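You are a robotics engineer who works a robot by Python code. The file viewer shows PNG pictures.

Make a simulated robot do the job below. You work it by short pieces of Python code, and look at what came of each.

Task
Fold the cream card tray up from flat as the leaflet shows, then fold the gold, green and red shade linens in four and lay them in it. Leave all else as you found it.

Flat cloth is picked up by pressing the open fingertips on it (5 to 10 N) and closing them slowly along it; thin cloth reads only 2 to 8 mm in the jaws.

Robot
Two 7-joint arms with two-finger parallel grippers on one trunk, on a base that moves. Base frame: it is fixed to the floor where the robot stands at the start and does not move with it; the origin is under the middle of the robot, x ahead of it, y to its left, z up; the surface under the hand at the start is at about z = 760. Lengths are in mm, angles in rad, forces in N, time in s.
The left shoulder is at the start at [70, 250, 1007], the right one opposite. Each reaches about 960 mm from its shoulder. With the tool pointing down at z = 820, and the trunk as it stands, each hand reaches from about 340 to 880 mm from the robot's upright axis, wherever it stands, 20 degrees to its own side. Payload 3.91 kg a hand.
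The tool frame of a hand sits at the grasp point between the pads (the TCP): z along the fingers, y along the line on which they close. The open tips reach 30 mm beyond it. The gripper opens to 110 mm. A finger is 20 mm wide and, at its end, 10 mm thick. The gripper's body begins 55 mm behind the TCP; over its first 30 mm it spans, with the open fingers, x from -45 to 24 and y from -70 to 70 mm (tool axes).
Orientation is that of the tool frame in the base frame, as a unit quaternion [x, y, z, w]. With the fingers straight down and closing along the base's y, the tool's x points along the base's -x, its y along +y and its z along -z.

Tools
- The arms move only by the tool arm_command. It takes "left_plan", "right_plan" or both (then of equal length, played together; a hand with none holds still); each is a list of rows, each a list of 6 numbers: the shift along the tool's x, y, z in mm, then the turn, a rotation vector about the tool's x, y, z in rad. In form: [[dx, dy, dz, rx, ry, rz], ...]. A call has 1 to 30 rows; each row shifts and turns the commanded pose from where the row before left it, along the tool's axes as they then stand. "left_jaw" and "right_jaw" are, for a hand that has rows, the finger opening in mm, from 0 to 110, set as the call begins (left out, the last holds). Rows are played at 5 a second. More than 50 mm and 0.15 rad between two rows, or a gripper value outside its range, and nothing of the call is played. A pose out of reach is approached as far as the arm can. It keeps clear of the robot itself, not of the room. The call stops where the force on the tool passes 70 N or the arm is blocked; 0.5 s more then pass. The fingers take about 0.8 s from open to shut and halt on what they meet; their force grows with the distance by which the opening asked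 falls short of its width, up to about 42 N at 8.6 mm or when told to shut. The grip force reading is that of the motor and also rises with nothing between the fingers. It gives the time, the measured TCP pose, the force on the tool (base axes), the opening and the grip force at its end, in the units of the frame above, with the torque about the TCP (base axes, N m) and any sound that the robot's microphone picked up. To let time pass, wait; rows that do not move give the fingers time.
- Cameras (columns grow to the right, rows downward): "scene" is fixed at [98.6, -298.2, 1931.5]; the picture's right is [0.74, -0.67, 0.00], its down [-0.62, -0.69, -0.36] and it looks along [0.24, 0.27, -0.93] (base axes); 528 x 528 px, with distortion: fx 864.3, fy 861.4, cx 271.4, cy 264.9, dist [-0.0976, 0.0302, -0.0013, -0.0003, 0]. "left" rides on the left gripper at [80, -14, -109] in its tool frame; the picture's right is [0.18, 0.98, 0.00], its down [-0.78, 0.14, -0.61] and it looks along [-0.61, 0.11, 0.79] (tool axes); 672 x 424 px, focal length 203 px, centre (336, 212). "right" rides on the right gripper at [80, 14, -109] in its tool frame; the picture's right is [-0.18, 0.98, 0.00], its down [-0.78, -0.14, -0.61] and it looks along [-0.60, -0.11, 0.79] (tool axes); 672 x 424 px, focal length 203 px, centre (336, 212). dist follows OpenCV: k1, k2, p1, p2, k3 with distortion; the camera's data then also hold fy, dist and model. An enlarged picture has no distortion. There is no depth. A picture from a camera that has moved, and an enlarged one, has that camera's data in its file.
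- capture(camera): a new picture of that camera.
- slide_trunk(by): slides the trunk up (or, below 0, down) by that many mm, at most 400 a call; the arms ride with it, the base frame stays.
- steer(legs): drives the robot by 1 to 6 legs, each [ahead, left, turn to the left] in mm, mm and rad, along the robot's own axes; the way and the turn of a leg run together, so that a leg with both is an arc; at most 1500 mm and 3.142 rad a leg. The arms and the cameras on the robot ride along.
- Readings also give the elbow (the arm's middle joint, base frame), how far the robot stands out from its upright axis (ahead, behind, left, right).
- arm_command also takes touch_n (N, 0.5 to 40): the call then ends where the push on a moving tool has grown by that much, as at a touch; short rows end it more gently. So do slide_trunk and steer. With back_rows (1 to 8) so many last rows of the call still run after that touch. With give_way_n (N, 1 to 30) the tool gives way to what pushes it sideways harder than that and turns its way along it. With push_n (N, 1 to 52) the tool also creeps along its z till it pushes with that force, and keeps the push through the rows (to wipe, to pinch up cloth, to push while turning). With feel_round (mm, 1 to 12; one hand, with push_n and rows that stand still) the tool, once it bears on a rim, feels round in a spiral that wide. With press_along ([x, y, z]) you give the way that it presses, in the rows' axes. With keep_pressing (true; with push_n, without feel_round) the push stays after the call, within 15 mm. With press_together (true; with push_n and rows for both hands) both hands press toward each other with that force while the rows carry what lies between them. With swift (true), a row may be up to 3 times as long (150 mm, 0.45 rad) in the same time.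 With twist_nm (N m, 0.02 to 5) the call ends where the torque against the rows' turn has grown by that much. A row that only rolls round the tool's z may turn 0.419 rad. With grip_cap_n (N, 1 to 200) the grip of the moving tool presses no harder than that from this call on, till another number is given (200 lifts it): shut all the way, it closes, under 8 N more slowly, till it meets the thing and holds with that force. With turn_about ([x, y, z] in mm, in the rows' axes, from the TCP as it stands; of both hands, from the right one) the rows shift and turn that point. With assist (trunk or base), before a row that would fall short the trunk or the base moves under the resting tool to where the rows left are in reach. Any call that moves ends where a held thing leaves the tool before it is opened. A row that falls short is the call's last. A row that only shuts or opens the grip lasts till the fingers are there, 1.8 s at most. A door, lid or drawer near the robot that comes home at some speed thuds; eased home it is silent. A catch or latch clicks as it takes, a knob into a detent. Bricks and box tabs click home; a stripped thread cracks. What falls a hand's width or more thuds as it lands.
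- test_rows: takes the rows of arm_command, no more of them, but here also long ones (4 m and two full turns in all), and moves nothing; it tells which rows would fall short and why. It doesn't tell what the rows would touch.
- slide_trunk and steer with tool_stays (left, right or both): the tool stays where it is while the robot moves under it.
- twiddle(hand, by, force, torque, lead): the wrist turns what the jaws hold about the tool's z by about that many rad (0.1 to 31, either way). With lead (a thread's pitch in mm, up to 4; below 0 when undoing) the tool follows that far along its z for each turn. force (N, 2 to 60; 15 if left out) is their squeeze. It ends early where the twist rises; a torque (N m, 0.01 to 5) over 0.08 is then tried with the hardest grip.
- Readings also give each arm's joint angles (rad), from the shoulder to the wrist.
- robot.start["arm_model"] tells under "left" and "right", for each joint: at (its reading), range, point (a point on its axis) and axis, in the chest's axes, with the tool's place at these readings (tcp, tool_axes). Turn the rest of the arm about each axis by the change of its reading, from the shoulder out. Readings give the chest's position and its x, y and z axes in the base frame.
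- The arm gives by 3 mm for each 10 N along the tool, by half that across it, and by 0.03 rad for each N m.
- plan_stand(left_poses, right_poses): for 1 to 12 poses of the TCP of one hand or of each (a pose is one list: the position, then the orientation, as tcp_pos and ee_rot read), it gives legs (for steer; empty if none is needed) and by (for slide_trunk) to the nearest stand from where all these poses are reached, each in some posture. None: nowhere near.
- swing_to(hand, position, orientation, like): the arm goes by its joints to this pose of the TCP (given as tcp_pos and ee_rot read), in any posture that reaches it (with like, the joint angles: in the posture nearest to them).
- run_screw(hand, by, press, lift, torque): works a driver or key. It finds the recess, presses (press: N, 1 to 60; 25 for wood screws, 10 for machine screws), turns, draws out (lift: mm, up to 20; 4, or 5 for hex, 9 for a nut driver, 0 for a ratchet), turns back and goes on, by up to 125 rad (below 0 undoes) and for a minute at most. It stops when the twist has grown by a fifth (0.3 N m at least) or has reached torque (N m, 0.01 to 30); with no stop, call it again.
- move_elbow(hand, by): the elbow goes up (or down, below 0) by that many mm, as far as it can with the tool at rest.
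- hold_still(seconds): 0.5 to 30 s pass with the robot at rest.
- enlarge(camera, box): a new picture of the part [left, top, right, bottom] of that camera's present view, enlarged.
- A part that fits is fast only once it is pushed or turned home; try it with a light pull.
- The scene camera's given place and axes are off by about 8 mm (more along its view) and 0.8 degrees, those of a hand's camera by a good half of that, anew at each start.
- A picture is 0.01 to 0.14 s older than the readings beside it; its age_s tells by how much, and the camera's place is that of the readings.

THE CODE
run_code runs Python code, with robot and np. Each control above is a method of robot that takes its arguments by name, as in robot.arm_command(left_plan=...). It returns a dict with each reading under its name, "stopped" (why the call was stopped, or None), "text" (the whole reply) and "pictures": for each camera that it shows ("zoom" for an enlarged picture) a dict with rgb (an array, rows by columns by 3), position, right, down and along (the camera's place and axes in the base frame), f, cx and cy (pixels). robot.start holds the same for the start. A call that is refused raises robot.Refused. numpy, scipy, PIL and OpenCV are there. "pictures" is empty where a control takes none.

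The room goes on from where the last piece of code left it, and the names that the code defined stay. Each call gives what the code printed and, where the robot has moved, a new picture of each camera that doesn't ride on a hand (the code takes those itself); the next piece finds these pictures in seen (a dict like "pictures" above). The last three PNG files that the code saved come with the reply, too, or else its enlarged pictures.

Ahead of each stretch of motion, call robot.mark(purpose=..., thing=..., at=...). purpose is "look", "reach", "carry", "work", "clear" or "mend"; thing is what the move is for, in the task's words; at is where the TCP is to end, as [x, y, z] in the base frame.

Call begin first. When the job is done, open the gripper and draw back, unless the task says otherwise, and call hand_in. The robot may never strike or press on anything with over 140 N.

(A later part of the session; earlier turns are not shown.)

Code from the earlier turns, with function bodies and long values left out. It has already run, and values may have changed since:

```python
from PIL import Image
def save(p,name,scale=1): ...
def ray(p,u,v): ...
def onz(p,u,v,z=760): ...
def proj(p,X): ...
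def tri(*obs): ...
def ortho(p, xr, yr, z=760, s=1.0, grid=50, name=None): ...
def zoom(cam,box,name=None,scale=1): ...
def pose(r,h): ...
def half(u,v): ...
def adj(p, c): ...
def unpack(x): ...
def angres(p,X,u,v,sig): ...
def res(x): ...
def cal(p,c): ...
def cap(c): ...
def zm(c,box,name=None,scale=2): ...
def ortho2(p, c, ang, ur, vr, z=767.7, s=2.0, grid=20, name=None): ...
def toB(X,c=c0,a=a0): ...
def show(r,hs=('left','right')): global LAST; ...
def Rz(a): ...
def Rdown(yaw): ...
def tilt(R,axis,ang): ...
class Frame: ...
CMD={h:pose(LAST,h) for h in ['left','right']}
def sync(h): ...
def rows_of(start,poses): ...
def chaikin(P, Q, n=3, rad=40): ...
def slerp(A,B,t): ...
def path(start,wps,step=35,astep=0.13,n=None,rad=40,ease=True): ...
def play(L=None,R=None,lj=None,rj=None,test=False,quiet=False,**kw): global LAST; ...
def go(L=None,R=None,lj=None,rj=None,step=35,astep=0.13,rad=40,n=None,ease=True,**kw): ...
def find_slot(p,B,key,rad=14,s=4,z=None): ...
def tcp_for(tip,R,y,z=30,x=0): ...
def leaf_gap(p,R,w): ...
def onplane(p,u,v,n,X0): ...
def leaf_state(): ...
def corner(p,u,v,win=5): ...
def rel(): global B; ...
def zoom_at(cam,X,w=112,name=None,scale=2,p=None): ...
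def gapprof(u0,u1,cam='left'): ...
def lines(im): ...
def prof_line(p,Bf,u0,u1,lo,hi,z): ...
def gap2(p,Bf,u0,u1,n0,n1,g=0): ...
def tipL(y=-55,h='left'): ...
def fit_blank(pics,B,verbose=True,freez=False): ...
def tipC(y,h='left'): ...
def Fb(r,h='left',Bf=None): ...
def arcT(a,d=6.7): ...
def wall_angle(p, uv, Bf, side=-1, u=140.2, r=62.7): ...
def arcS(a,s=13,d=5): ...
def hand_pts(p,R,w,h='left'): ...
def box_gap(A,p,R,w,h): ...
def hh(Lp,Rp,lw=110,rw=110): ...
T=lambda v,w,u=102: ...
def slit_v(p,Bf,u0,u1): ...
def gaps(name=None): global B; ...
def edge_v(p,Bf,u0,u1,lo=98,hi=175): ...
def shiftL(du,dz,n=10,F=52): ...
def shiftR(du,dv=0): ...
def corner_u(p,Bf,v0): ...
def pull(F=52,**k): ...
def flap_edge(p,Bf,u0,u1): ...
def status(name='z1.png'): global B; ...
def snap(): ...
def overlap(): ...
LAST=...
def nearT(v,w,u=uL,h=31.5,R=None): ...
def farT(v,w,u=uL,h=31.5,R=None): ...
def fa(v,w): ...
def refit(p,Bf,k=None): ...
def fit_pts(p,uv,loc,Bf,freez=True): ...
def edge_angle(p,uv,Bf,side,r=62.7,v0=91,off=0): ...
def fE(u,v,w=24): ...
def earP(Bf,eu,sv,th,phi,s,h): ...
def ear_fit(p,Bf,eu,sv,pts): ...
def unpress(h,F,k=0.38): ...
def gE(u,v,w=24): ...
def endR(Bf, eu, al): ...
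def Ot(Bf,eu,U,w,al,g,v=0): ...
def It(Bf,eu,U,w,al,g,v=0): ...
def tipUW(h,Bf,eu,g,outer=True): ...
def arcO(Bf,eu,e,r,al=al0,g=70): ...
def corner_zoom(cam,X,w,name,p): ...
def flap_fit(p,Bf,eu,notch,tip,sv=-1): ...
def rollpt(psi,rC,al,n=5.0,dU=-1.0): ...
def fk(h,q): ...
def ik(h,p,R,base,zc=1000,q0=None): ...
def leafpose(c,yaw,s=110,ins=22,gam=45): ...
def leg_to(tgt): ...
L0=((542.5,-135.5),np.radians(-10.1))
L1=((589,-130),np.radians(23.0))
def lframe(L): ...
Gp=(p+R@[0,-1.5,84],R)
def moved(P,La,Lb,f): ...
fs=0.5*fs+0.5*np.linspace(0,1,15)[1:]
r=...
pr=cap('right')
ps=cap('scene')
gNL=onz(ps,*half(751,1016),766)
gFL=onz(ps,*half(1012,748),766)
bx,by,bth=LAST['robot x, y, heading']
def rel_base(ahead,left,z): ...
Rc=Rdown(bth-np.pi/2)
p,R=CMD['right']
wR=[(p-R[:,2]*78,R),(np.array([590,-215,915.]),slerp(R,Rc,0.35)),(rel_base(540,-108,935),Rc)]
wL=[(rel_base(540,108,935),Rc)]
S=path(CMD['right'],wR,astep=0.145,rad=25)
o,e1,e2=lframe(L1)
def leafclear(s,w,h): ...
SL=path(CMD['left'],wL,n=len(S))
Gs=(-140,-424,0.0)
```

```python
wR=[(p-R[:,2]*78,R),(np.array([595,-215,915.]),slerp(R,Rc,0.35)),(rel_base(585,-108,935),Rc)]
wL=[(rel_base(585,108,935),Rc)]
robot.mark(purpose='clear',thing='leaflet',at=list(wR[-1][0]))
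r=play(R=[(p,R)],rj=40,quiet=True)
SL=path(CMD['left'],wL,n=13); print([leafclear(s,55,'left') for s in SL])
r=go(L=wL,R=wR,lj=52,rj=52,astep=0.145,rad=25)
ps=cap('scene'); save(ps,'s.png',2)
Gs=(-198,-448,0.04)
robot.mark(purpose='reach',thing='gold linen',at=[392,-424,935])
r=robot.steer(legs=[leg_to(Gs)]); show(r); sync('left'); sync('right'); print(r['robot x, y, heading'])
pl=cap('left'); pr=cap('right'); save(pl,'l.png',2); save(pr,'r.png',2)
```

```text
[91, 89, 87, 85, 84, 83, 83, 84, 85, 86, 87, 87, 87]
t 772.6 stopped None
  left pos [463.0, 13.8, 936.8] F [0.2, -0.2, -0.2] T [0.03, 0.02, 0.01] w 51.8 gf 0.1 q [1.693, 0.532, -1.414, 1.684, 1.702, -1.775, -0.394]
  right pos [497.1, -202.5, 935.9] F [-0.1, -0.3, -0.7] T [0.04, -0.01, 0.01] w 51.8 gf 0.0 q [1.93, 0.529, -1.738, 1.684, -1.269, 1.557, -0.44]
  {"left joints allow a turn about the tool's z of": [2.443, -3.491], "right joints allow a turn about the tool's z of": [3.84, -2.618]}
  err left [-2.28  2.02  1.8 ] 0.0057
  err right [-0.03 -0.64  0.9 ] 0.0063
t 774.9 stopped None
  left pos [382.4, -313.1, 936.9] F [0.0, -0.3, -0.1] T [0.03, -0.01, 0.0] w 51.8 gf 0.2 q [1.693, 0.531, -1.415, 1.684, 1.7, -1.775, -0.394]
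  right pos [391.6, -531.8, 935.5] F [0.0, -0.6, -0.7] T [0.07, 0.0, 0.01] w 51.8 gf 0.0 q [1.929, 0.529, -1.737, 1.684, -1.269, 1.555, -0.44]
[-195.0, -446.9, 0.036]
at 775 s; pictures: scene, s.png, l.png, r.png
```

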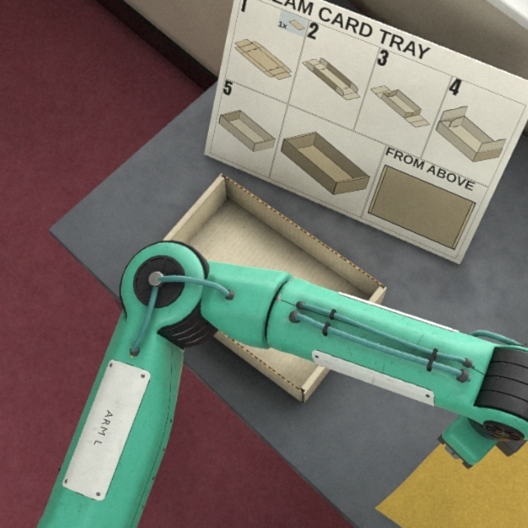

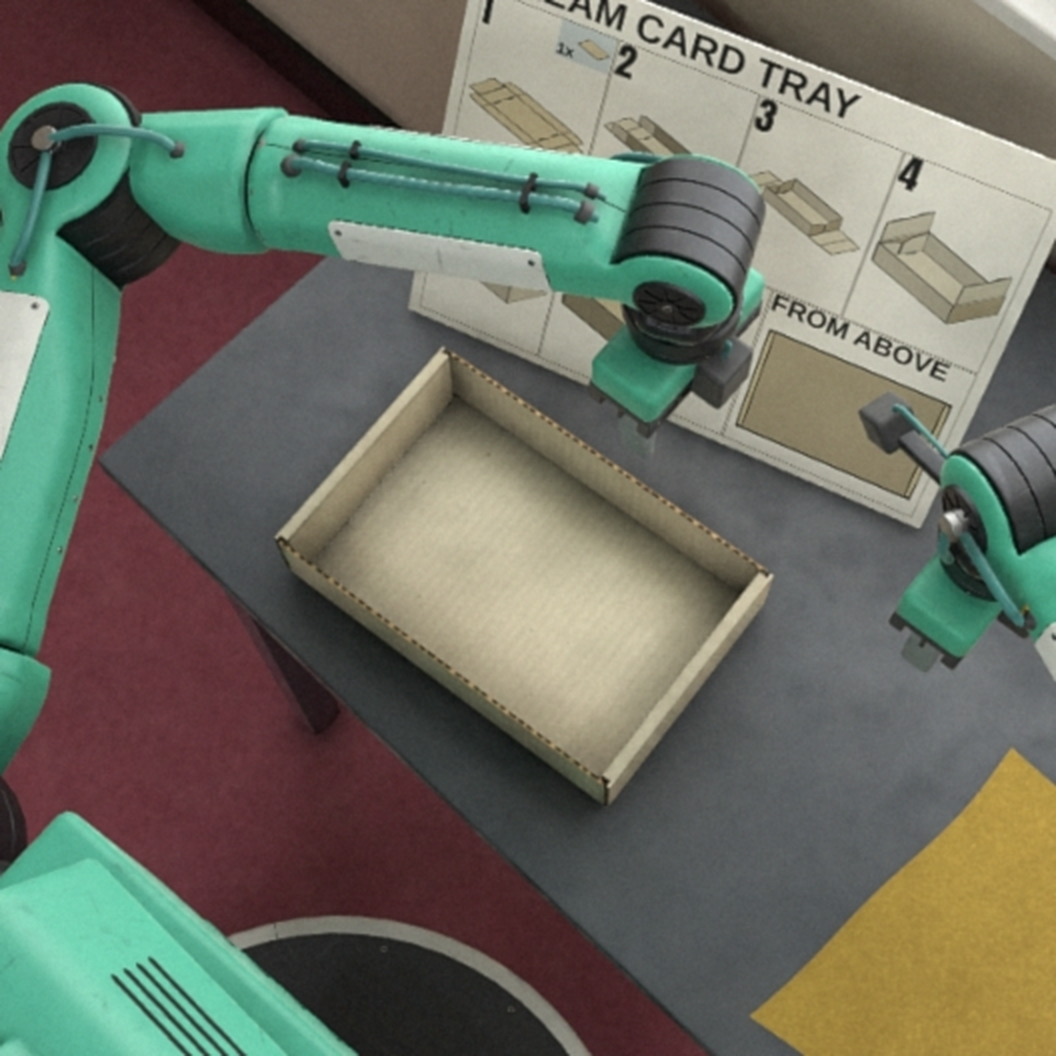

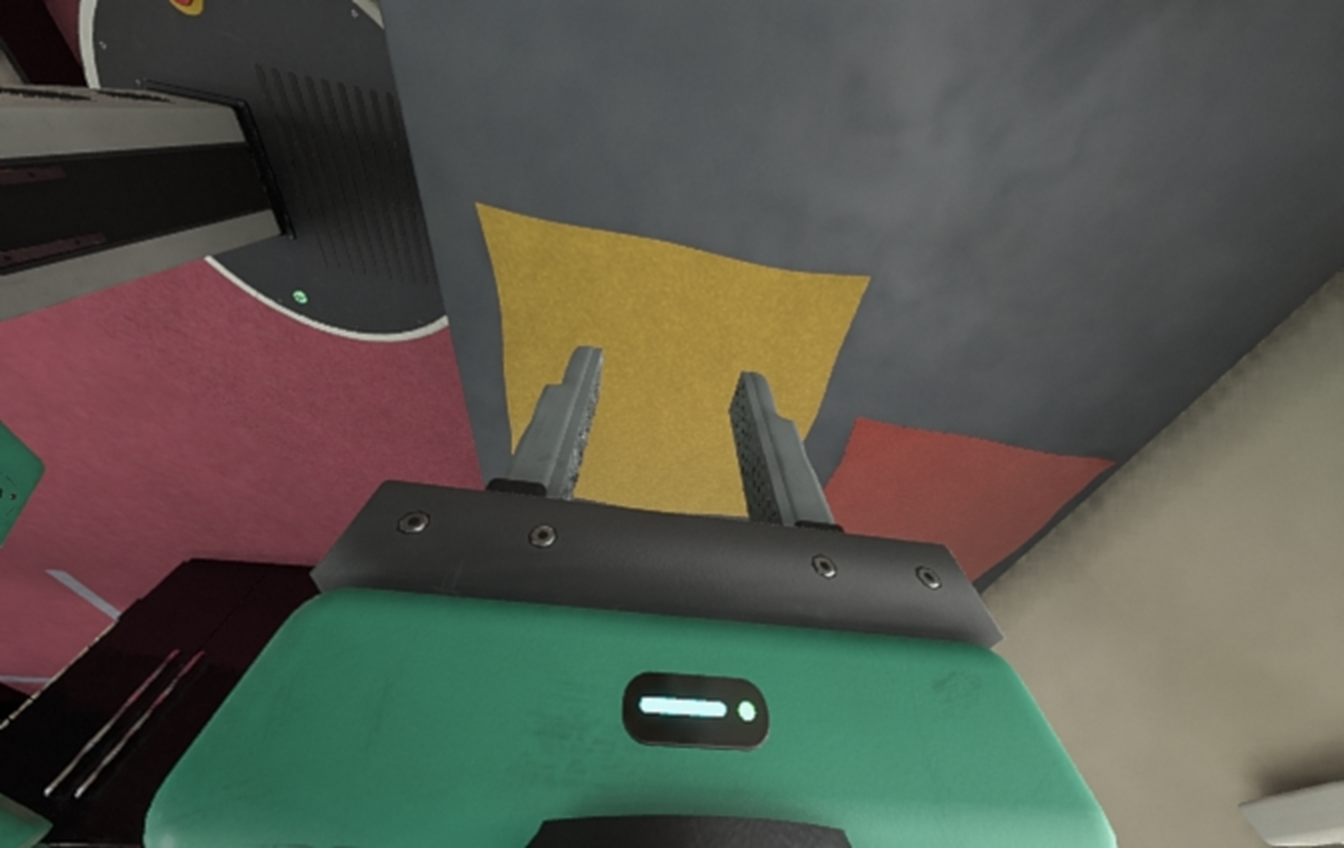

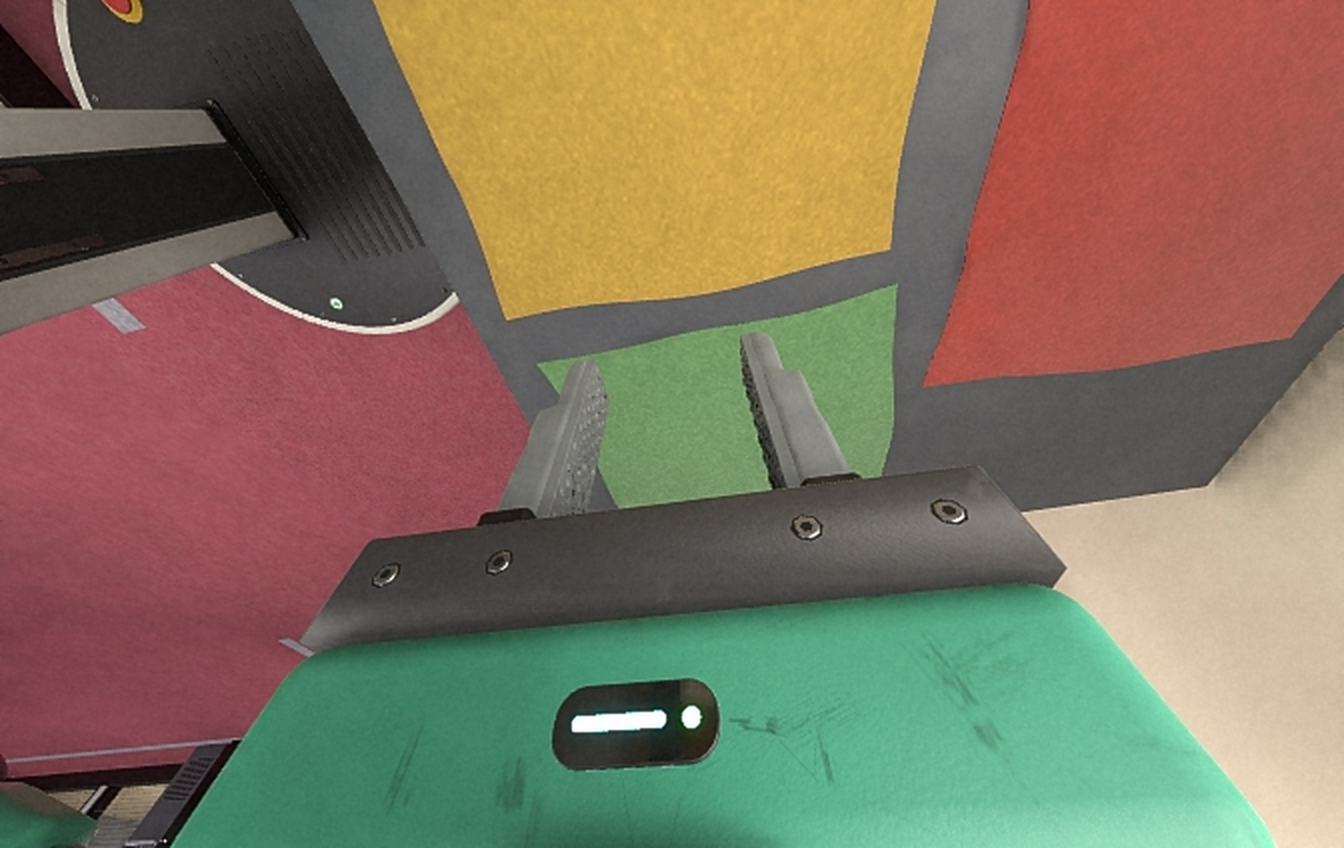

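```python
ZL,ZR=762.0,766.5
NL=onz(pl,*half(476,203),ZL); FL=onz(pl,*half(870,276),ZL); NR=onz(pr,*half(506,320),ZR); FR=onz(pr,*half(890,249),ZR)
print(NL,FL,NR,FR,[round(np.linalg.norm((a-b)[:2]),1) for a,b in [(NL,FL),(NR,FR),(NL,NR),(FL,FR)]])
print('green',onz(pr,*half(538,365),ZR),onz(pr,*half(898,284),ZR))
print('red',onz(pr,*half(924,387),ZR),onz(pr,*half(1291,338),ZR),onz(pl,*half(857,417),ZL),onz(pl,*half(1114,461),ZL))
print('back edge',onz(pl,*half(1340,272),760),onz(pl,*half(980,590),760),onz(pr,*half(1210,485),764))
a=ortho(pl,(220,600),(-620,-240),ZL,2.0,20); b=ortho(pr,(220,600),(-620,-240),ZR,2.0,20)
Image.fromarray(np.hstack([np.array(a),np.array(b)])).save('o.png')
zoom_at('right',[430,-553,766],w=168,name='z.png',p=pr)
```

```text
[ 254.12 -298.85  762.  ] [ 515.9  -287.51  762.  ] [ 269.36 -553.36  766.5 ] [ 532.1  -543.49  766.5 ] [np.float64(262.0), np.float64(262.9), np.float64(255.0), np.float64(256.5)]
green [ 279.23 -591.78  766.5 ] [ 541.62 -567.62  766.5 ]
red [ 578.6 -656.7  766.5] [ 839.05 -652.    766.5 ] [ 565.33 -400.08  762.  ] [ 826.18 -395.42  762.  ]
back edge [ 829.4  -216.95  760.  ] [ 854.76 -621.65  760.  ] [ 889.01 -821.02  764.  ]
at 775 s; pictures: o.png, z.png
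```

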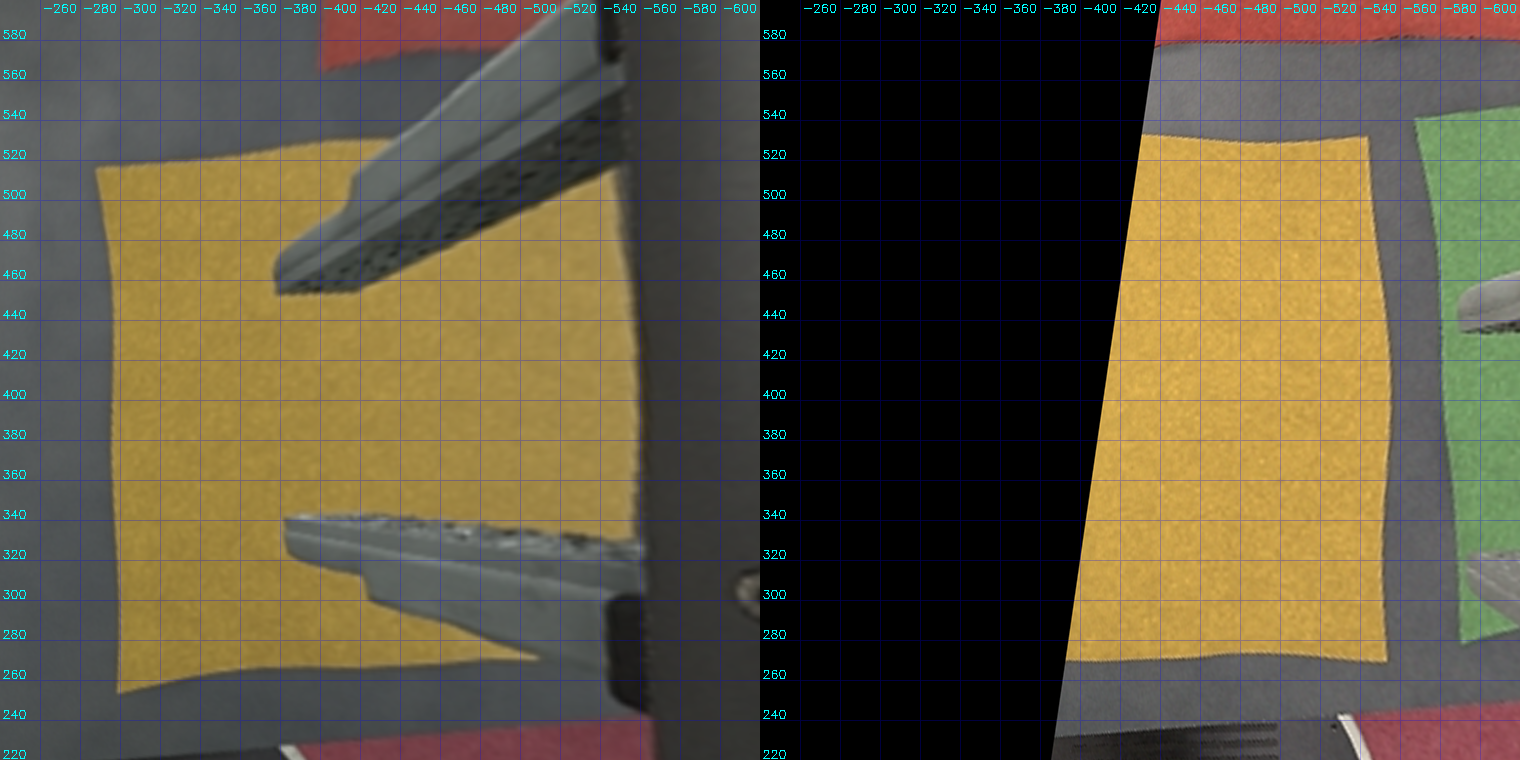

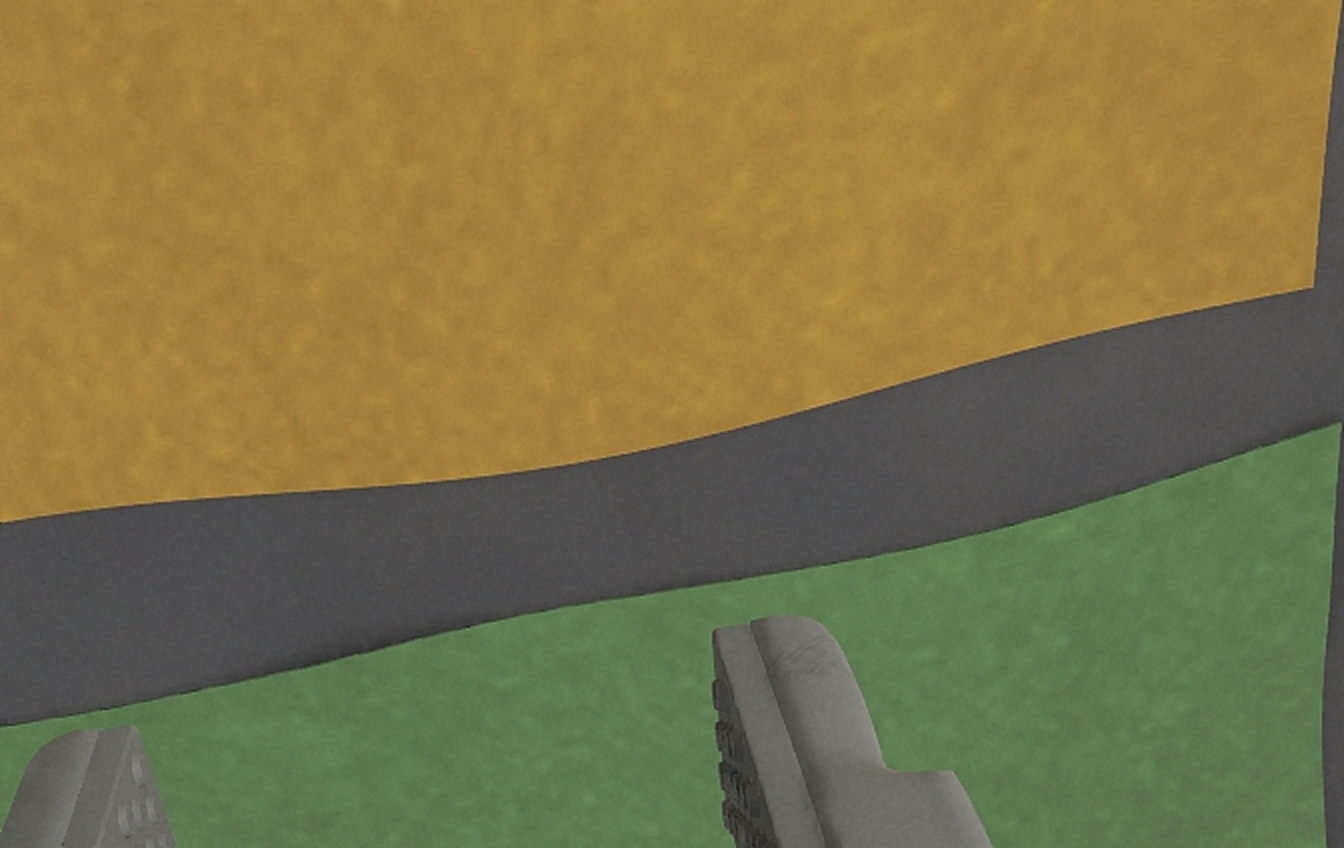

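```python
ya=0.05; Rg=Rdown(ya-np.pi/2)
PL=np.array([391,-323,0.]); PR=np.array([401,-528,0.])
zl,zr=790.5,794.5
robot.mark(purpose='reach',thing='gold linen',at=[391,-323,zl])
r=go(L=[(PL+[0,0,zl+40],Rg),(PL+[0,0,zl+6],Rg)],R=[(PR+[0,0,zr+40],Rg),(PR+[0,0,zr+6],Rg)],step=28,rad=15)
pl=cap('left'); pr=cap('right')
Z=[[0]*6]
robot.mark(purpose='work',thing='gold linen',at=[391,-323,zl])
r=robot.arm_command(left_plan=Z*4,right_plan=Z*4,push_n=7); show(r)
pl=cap('left'); pr=cap('right'); save(pl,'l.png',2); save(pr,'r.png',2)
```

```text
t 777.4 stopped None
  left pos [391.5, -323.4, 796.3] F [0.1, 0.0, 0.0] T [0.0, 0.02, 0.01] w 51.8 gf 0.1 q [1.503, 0.522, -1.524, 1.696, 1.51, -1.585, -0.389]
  right pos [401.6, -527.4, 800.4] F [-0.3, -0.3, -0.6] T [0.04, -0.03, 0.0] w 51.8 gf 0.1 q [1.747, 0.51, -1.841, 1.695, -1.443, 1.374, -0.433]
  {"left joints allow a turn about the tool's z of": [2.618, -3.316], "right joints allow a turn about the tool's z of": [3.491, -2.443]}
  err left [ 0.5 -0.4 -0.2] 0.0049
  err right [ 0.6  0.6 -0.1] 0.0057
t 778.4 stopped None
  left pos [391.4, -323.2, 790.7] F [1.1, -1.3, 8.2] T [0.04, 0.21, 0.04] w 51.8 gf 0.1 q [1.492, 0.522, -1.527, 1.691, 1.503, -1.58, -0.393]
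  right pos [401.2, -526.8, 795.0] F [0.1, 0.4, 6.8] T [0.0, 0.09, 0.0] w 51.7 gf 0.2 q [1.737, 0.506, -1.845, 1.689, -1.452, 1.367, -0.433]
  {'left_mean force': [0.42, 0.02, 1.85], 'right_mean force': [0.29, -0.25, 2.34], "left joints allow a turn about the tool's z of": [2.618, -3.316], "right joints allow a turn about the tool's z of": [3.491, -2.443]}
at 778 s; pictures: scene, l.png, r.png
```

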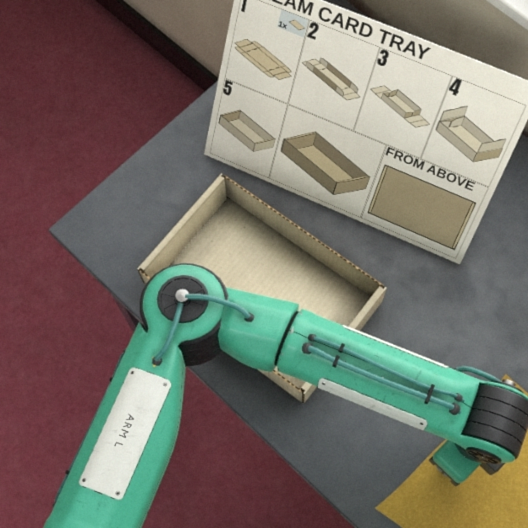

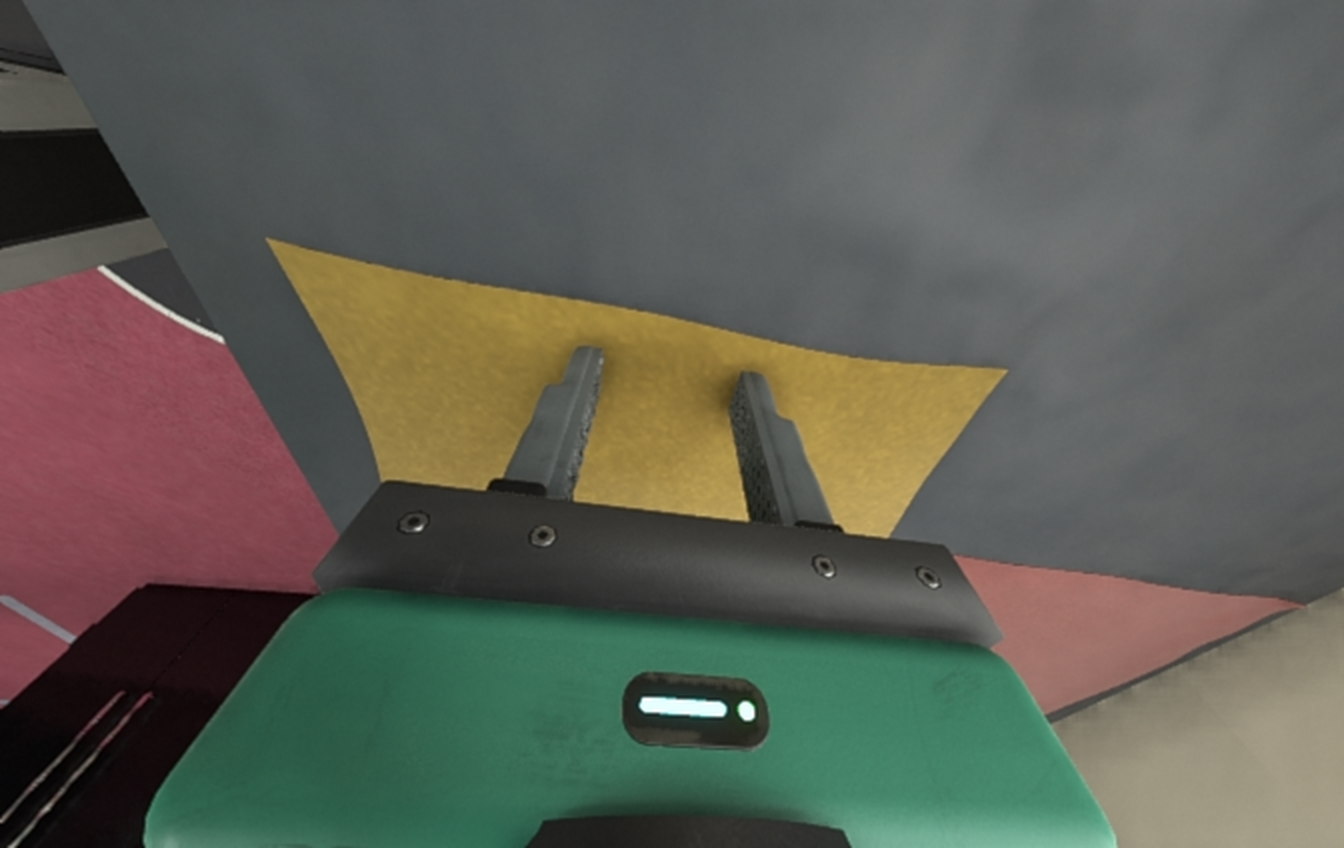

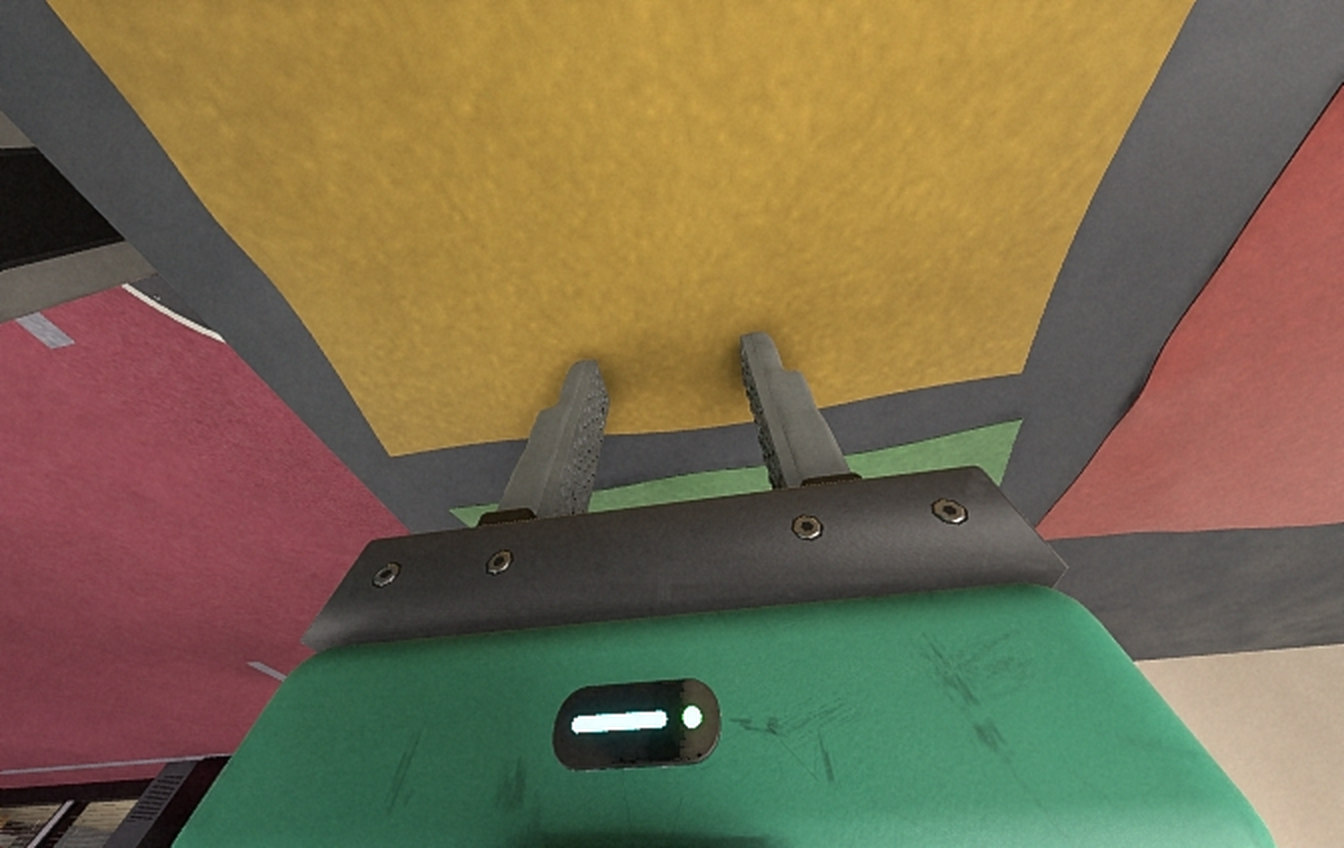

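```python
for p_,z_,a_,b_,c_,d_ in [(pl,761,(603,348),(738,372),(266,238),(1007,370)),(pr,765.5,(598,361),(742,335),(389,457),(1023,372))]:
    A_,B_,C_,D_=[onz(p_,*half(*q),z_) for q in (a_,b_,c_,d_)]; print(A_[:2],B_[:2],'mid',(A_+B_)[0]/2,'cloth mid',(C_+D_)[0]/2,D_[0]-C_[0])
r=robot.arm_command(left_plan=Z*8,right_plan=Z*8,push_n=7,left_jaw=0,right_jaw=0,grip_cap_n=7.5); show(r)
pl=cap('left'); pr=cap('right'); save(pl,'l.png',2); save(pr,'r.png',2)
```

```text
[ 363.35 -313.81] [ 416.14 -312.42] mid 389.7431361320285 cloth mid 386.05937003228433 263.80163442640685
[ 374.3  -518.05] [ 428.14 -514.4 ] mid 401.22179959456435 cloth mid 402.3279166628071 265.3026984102968
t 783.5 stopped None
  left pos [391.4, -323.7, 790.7] F [0.4, -1.0, 5.2] T [0.04, 0.02, 0.01] w 2.2 gf 9.1 q [1.491, 0.52, -1.524, 1.691, 1.501, -1.583, -0.394]
  right pos [401.3, -526.8, 795.0] F [0.3, -0.9, 7.5] T [-0.01, -0.03, 0.01] w 2.1 gf 9.4 q [1.737, 0.508, -1.843, 1.691, -1.456, 1.367, -0.426]
  {'left_mean force': [0.05, -0.45, 7.03], 'right_mean force': [0.47, -0.63, 6.93], "left joints allow a turn about the tool's z of": [2.618, -3.316], "right joints allow a turn about the tool's z of": [3.491, -2.443]}
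at 784 s; pictures: scene, l.png, r.png
```

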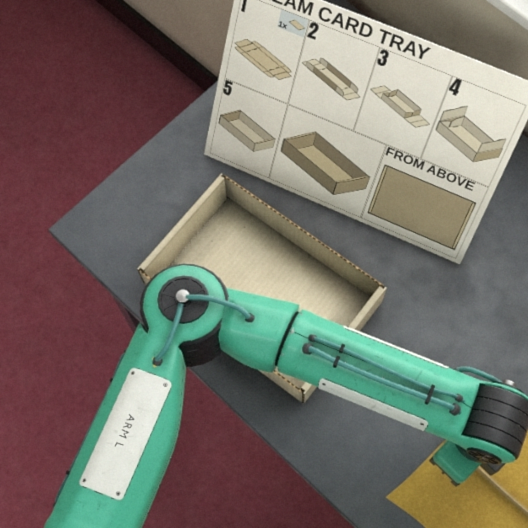

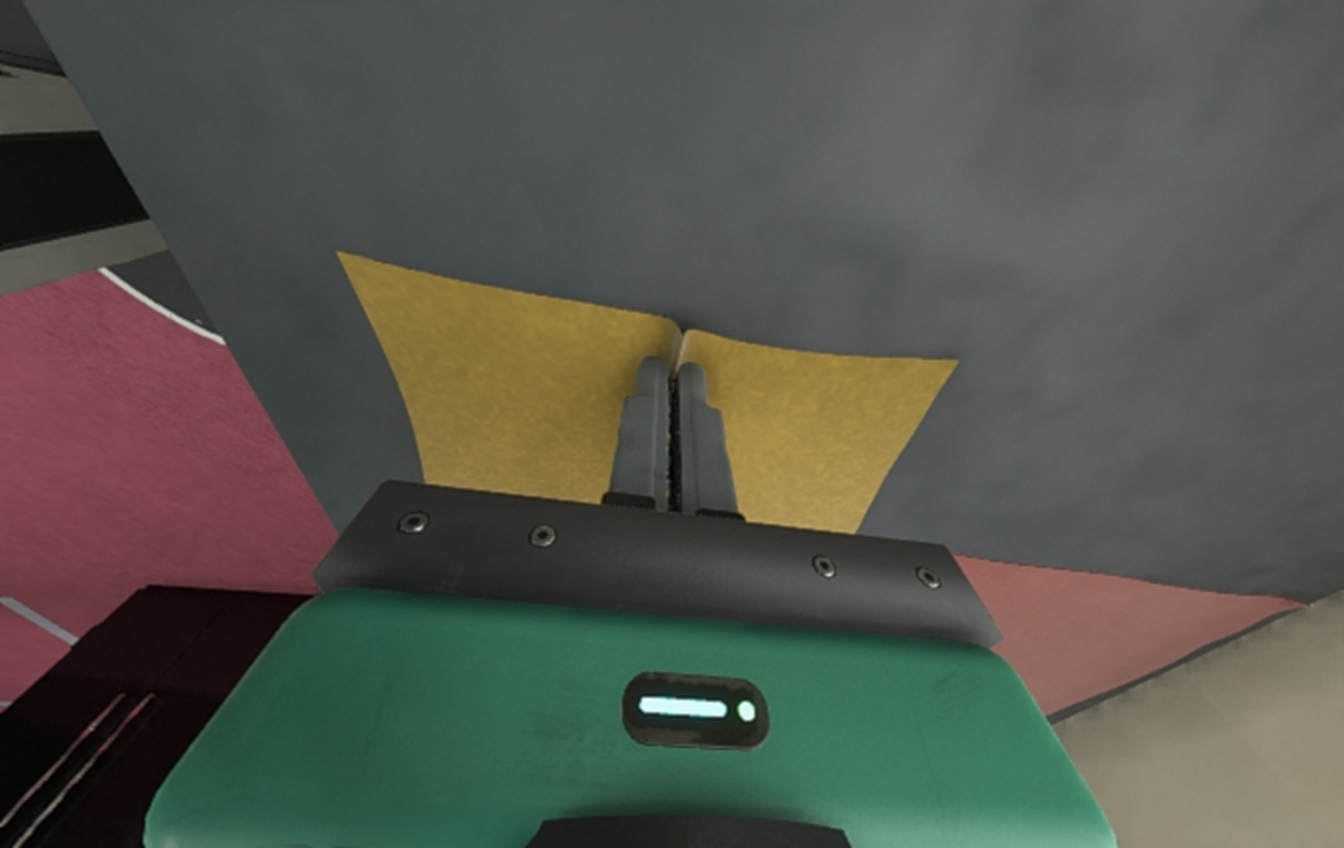

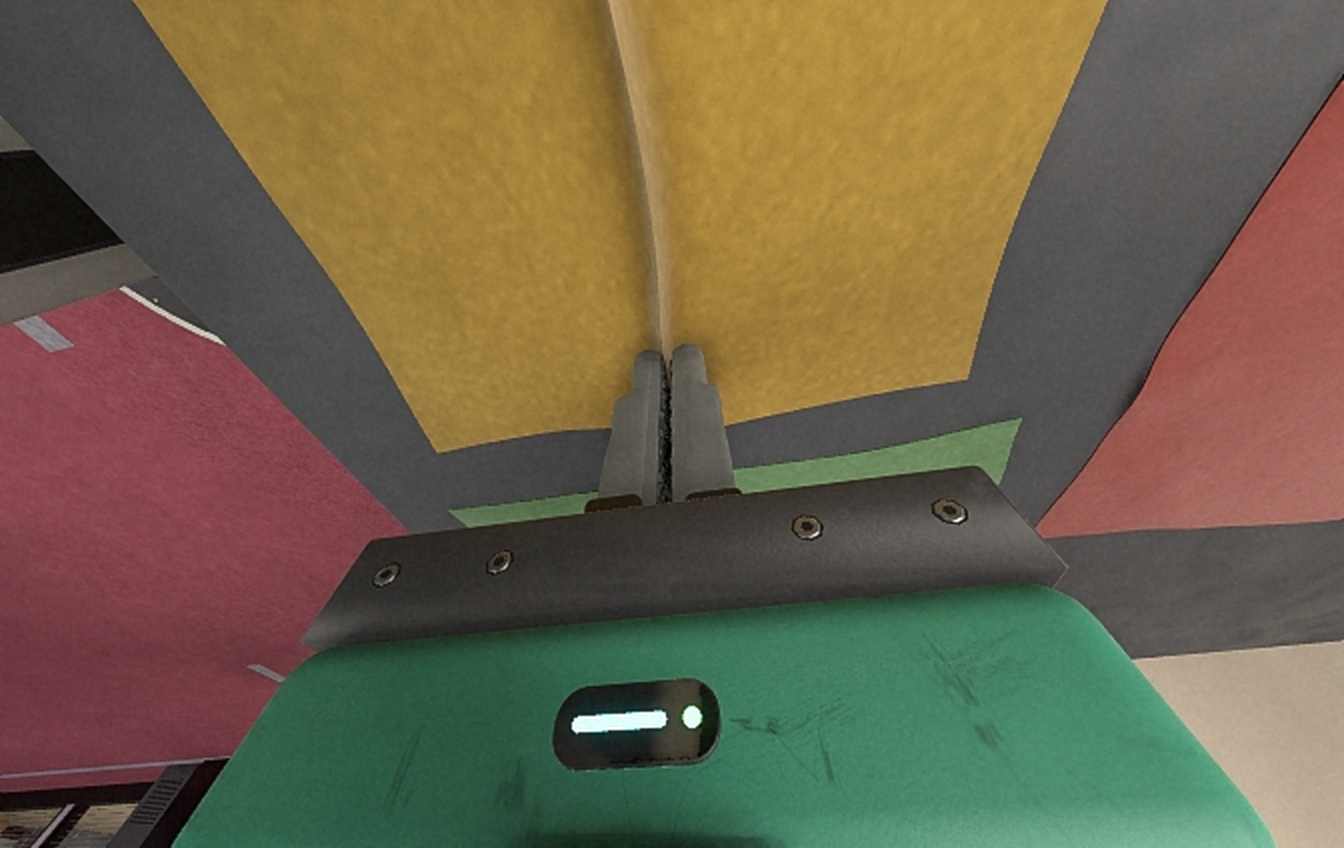

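```python
unpress('left',6,0.42); unpress('right',7,0.48)
ex=np.array([np.cos(ya),np.sin(ya),0]); ey=np.array([-np.sin(ya),np.cos(ya),0])
TL=pose(LAST,'left')[0]-[0,0,30]; TR=pose(LAST,'right')[0]-[0,0,30]   # tip points at table level
def both(dx,dz,tl,sp=0):
    R=tilt(Rg,ey,np.radians(-tl))   # tl>0: hand leans toward the robot
    return [(tcp_for(T+dx*ex+[0,0,dz]+s*sp*ey,R,0),R) for T,s in ((TL,1),(TR,-1))]
print(both(0,0,30)[0][1][:,2])
W=[both(0,8,0),both(8,60,0,0.5),both(40,126,12,1)]
robot.mark(purpose='work',thing='gold linen',at=list(W[-1][0][0]))
r=go(L=[w[0] for w in W],R=[w[1] for w in W],step=18,rad=10)
pl=cap('left'); pr=cap('right'); save(pl,'l.png',2); save(pr,'r.png',2); zm('scene',[352,352,528,528],'z.png',2)
```

```text
[ 0.5   0.02 -0.87]
t 785.8 stopped None
  left pos [425.3, -321.1, 915.3] F [0.3, -3.0, -0.1] T [-0.03, 0.02, 0.0] w 2.2 gf 8.5 q [1.665, 0.515, -1.445, 1.688, 1.473, -1.651, -0.396]
  right pos [435.2, -526.4, 920.4] F [-0.5, 1.9, -1.2] T [0.16, -0.06, 0.03] w 2.1 gf 10.0 q [1.911, 0.524, -1.763, 1.684, -1.473, 1.424, -0.436]
  {"left joints allow a turn about the tool's z of": [2.443, -3.491], "right joints allow a turn about the tool's z of": [3.491, -2.443]}
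  err left [ 0.23 -0.09 -0.74] 0.0023
  err right [ 0.13 -0.29  0.06] 0.0052
at 787 s; pictures: scene, l.png, r.png, z.png
```

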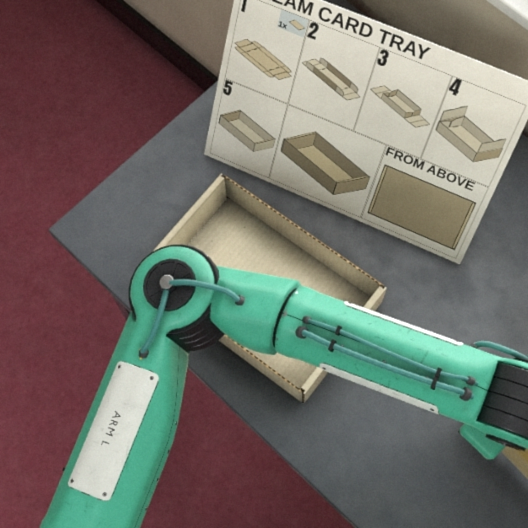

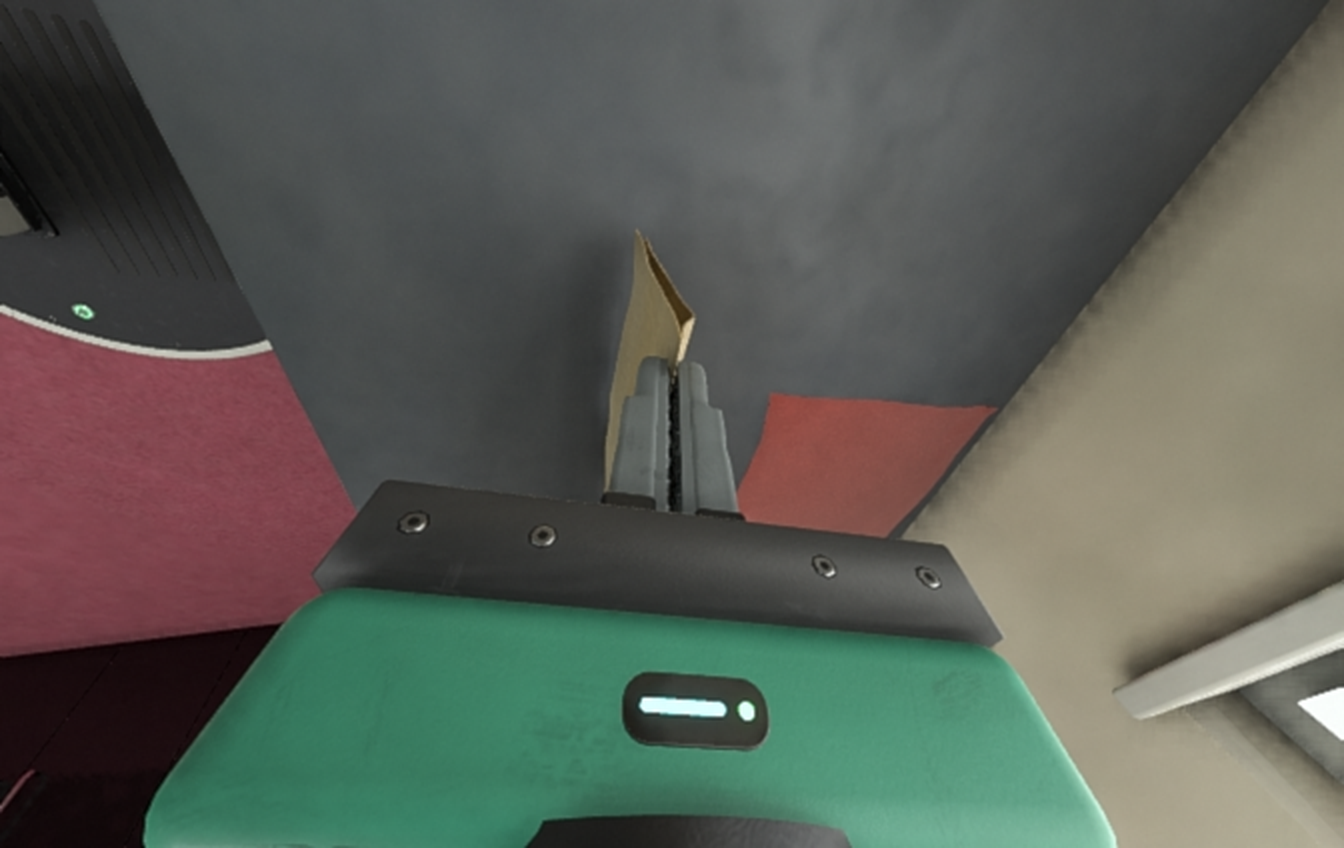

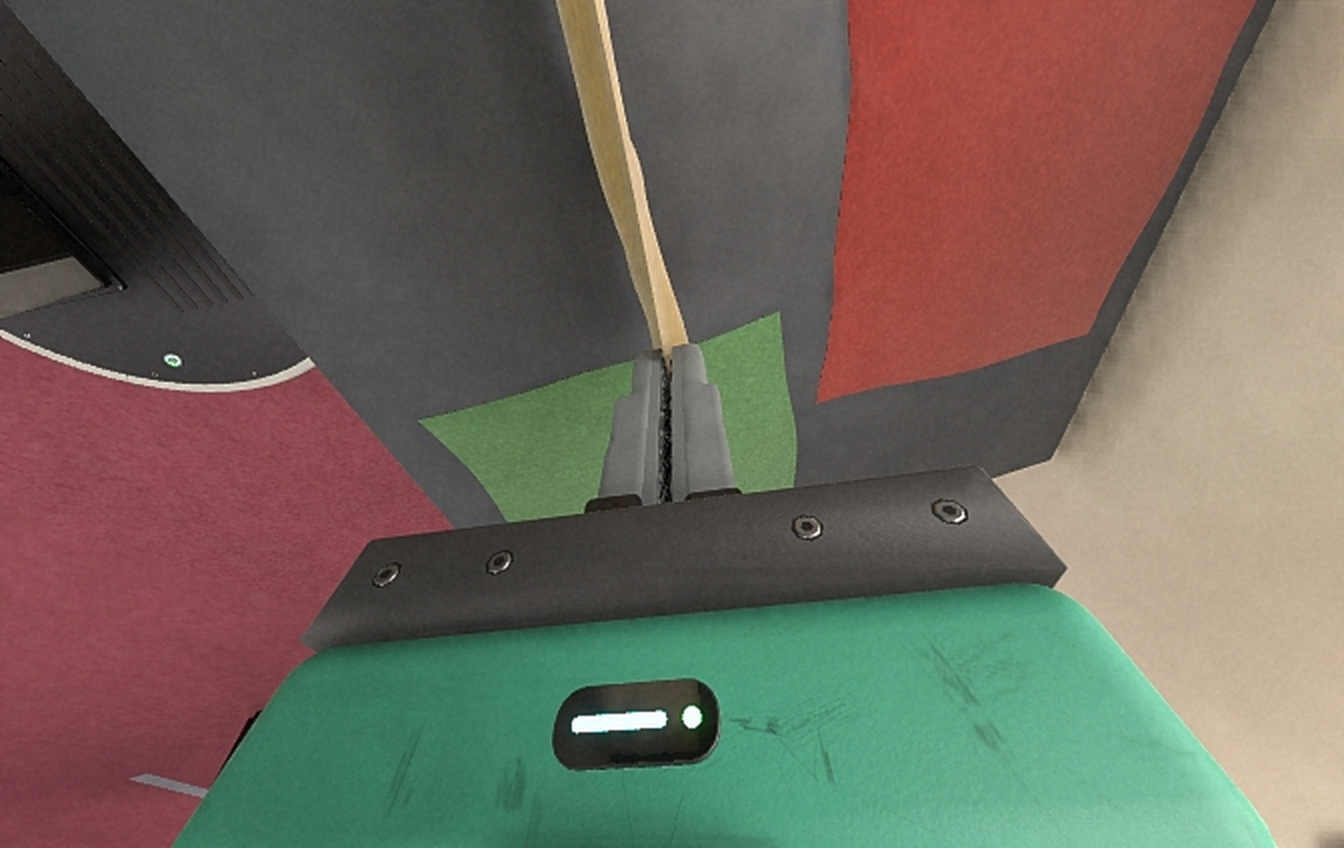

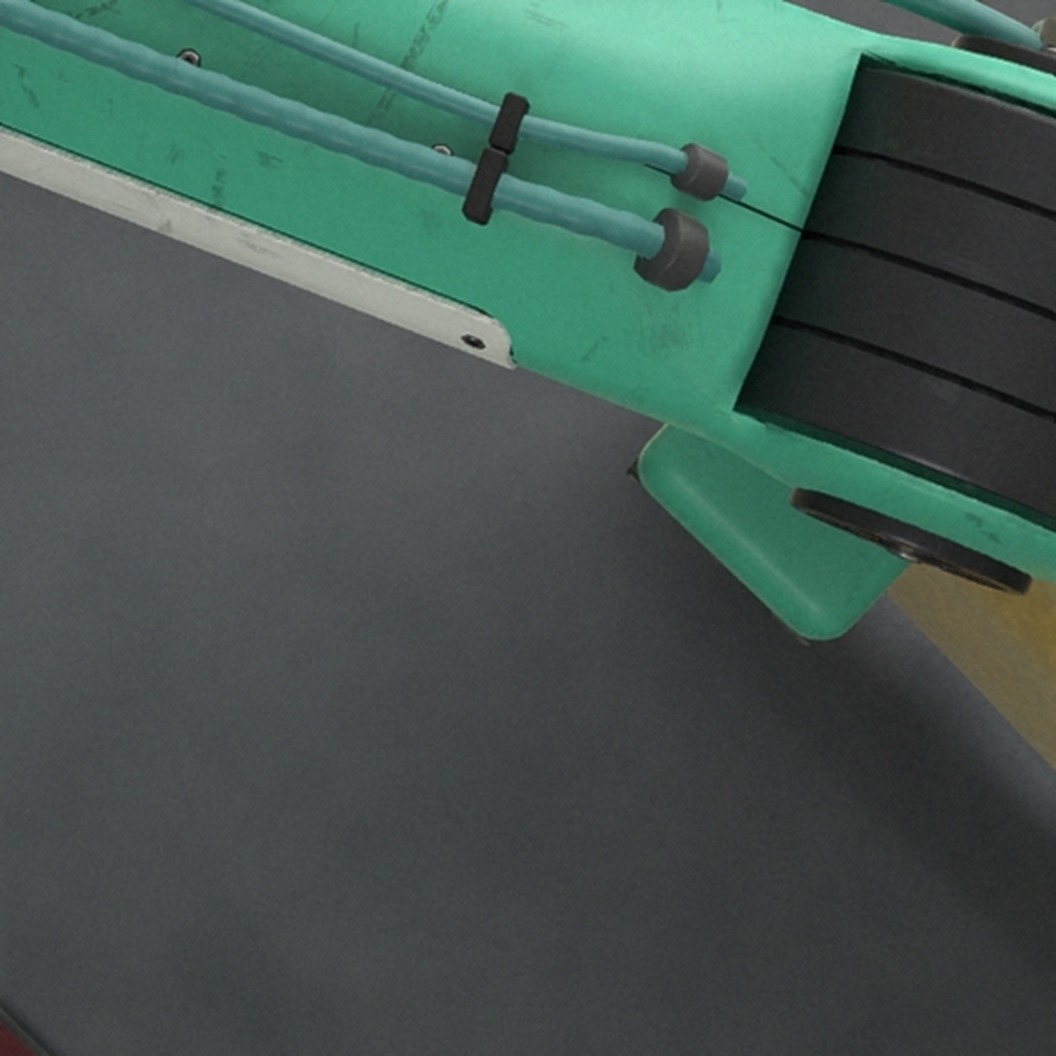

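```python
W=[both(34,110,16,0.3),both(-18,62,30,0.3),both(-66,20,39,0.3),both(-82,11,40,0.3)]
t=go(L=[w[0] for w in W],R=[w[1] for w in W],step=14,rad=10,test=True)
robot.mark(purpose='work',thing='gold linen',at=list(W[-1][0][0]))
r=go(L=[w[0] for w in W],R=[w[1] for w in W],step=14,rad=10)
pl=cap('left'); pr=cap('right'); save(pl,'l.png',2); save(pr,'r.png',2); zm('scene',[352,352,528,528],'z.png',2)
```

```text
every row is in reach
t 790.4 stopped None
  left pos [290.7, -328.6, 793.8] F [0.4, -0.3, 0.2] T [0.03, 0.07, 0.05] w 2.2 gf 8.6 q [1.482, 0.611, -1.7, 2.335, 0.703, -1.621, 0.183]
  right pos [300.3, -532.5, 798.3] F [-0.7, -0.8, -1.8] T [0.08, -0.2, 0.07] w 2.1 gf 9.4 q [1.78, 0.585, -1.986, 2.347, -2.353, 1.417, 0.337]
  {"left joints allow a turn about the tool's z of": [3.84, -3.665], "right joints allow a turn about the tool's z of": [3.491, -3.84]}
  err left [ 0.47 -0.14 -0.88] 0.0035
  err right [ 0.14 -0.34 -0.68] 0.0044
at 790 s; pictures: scene, l.png, r.png, z.png
```

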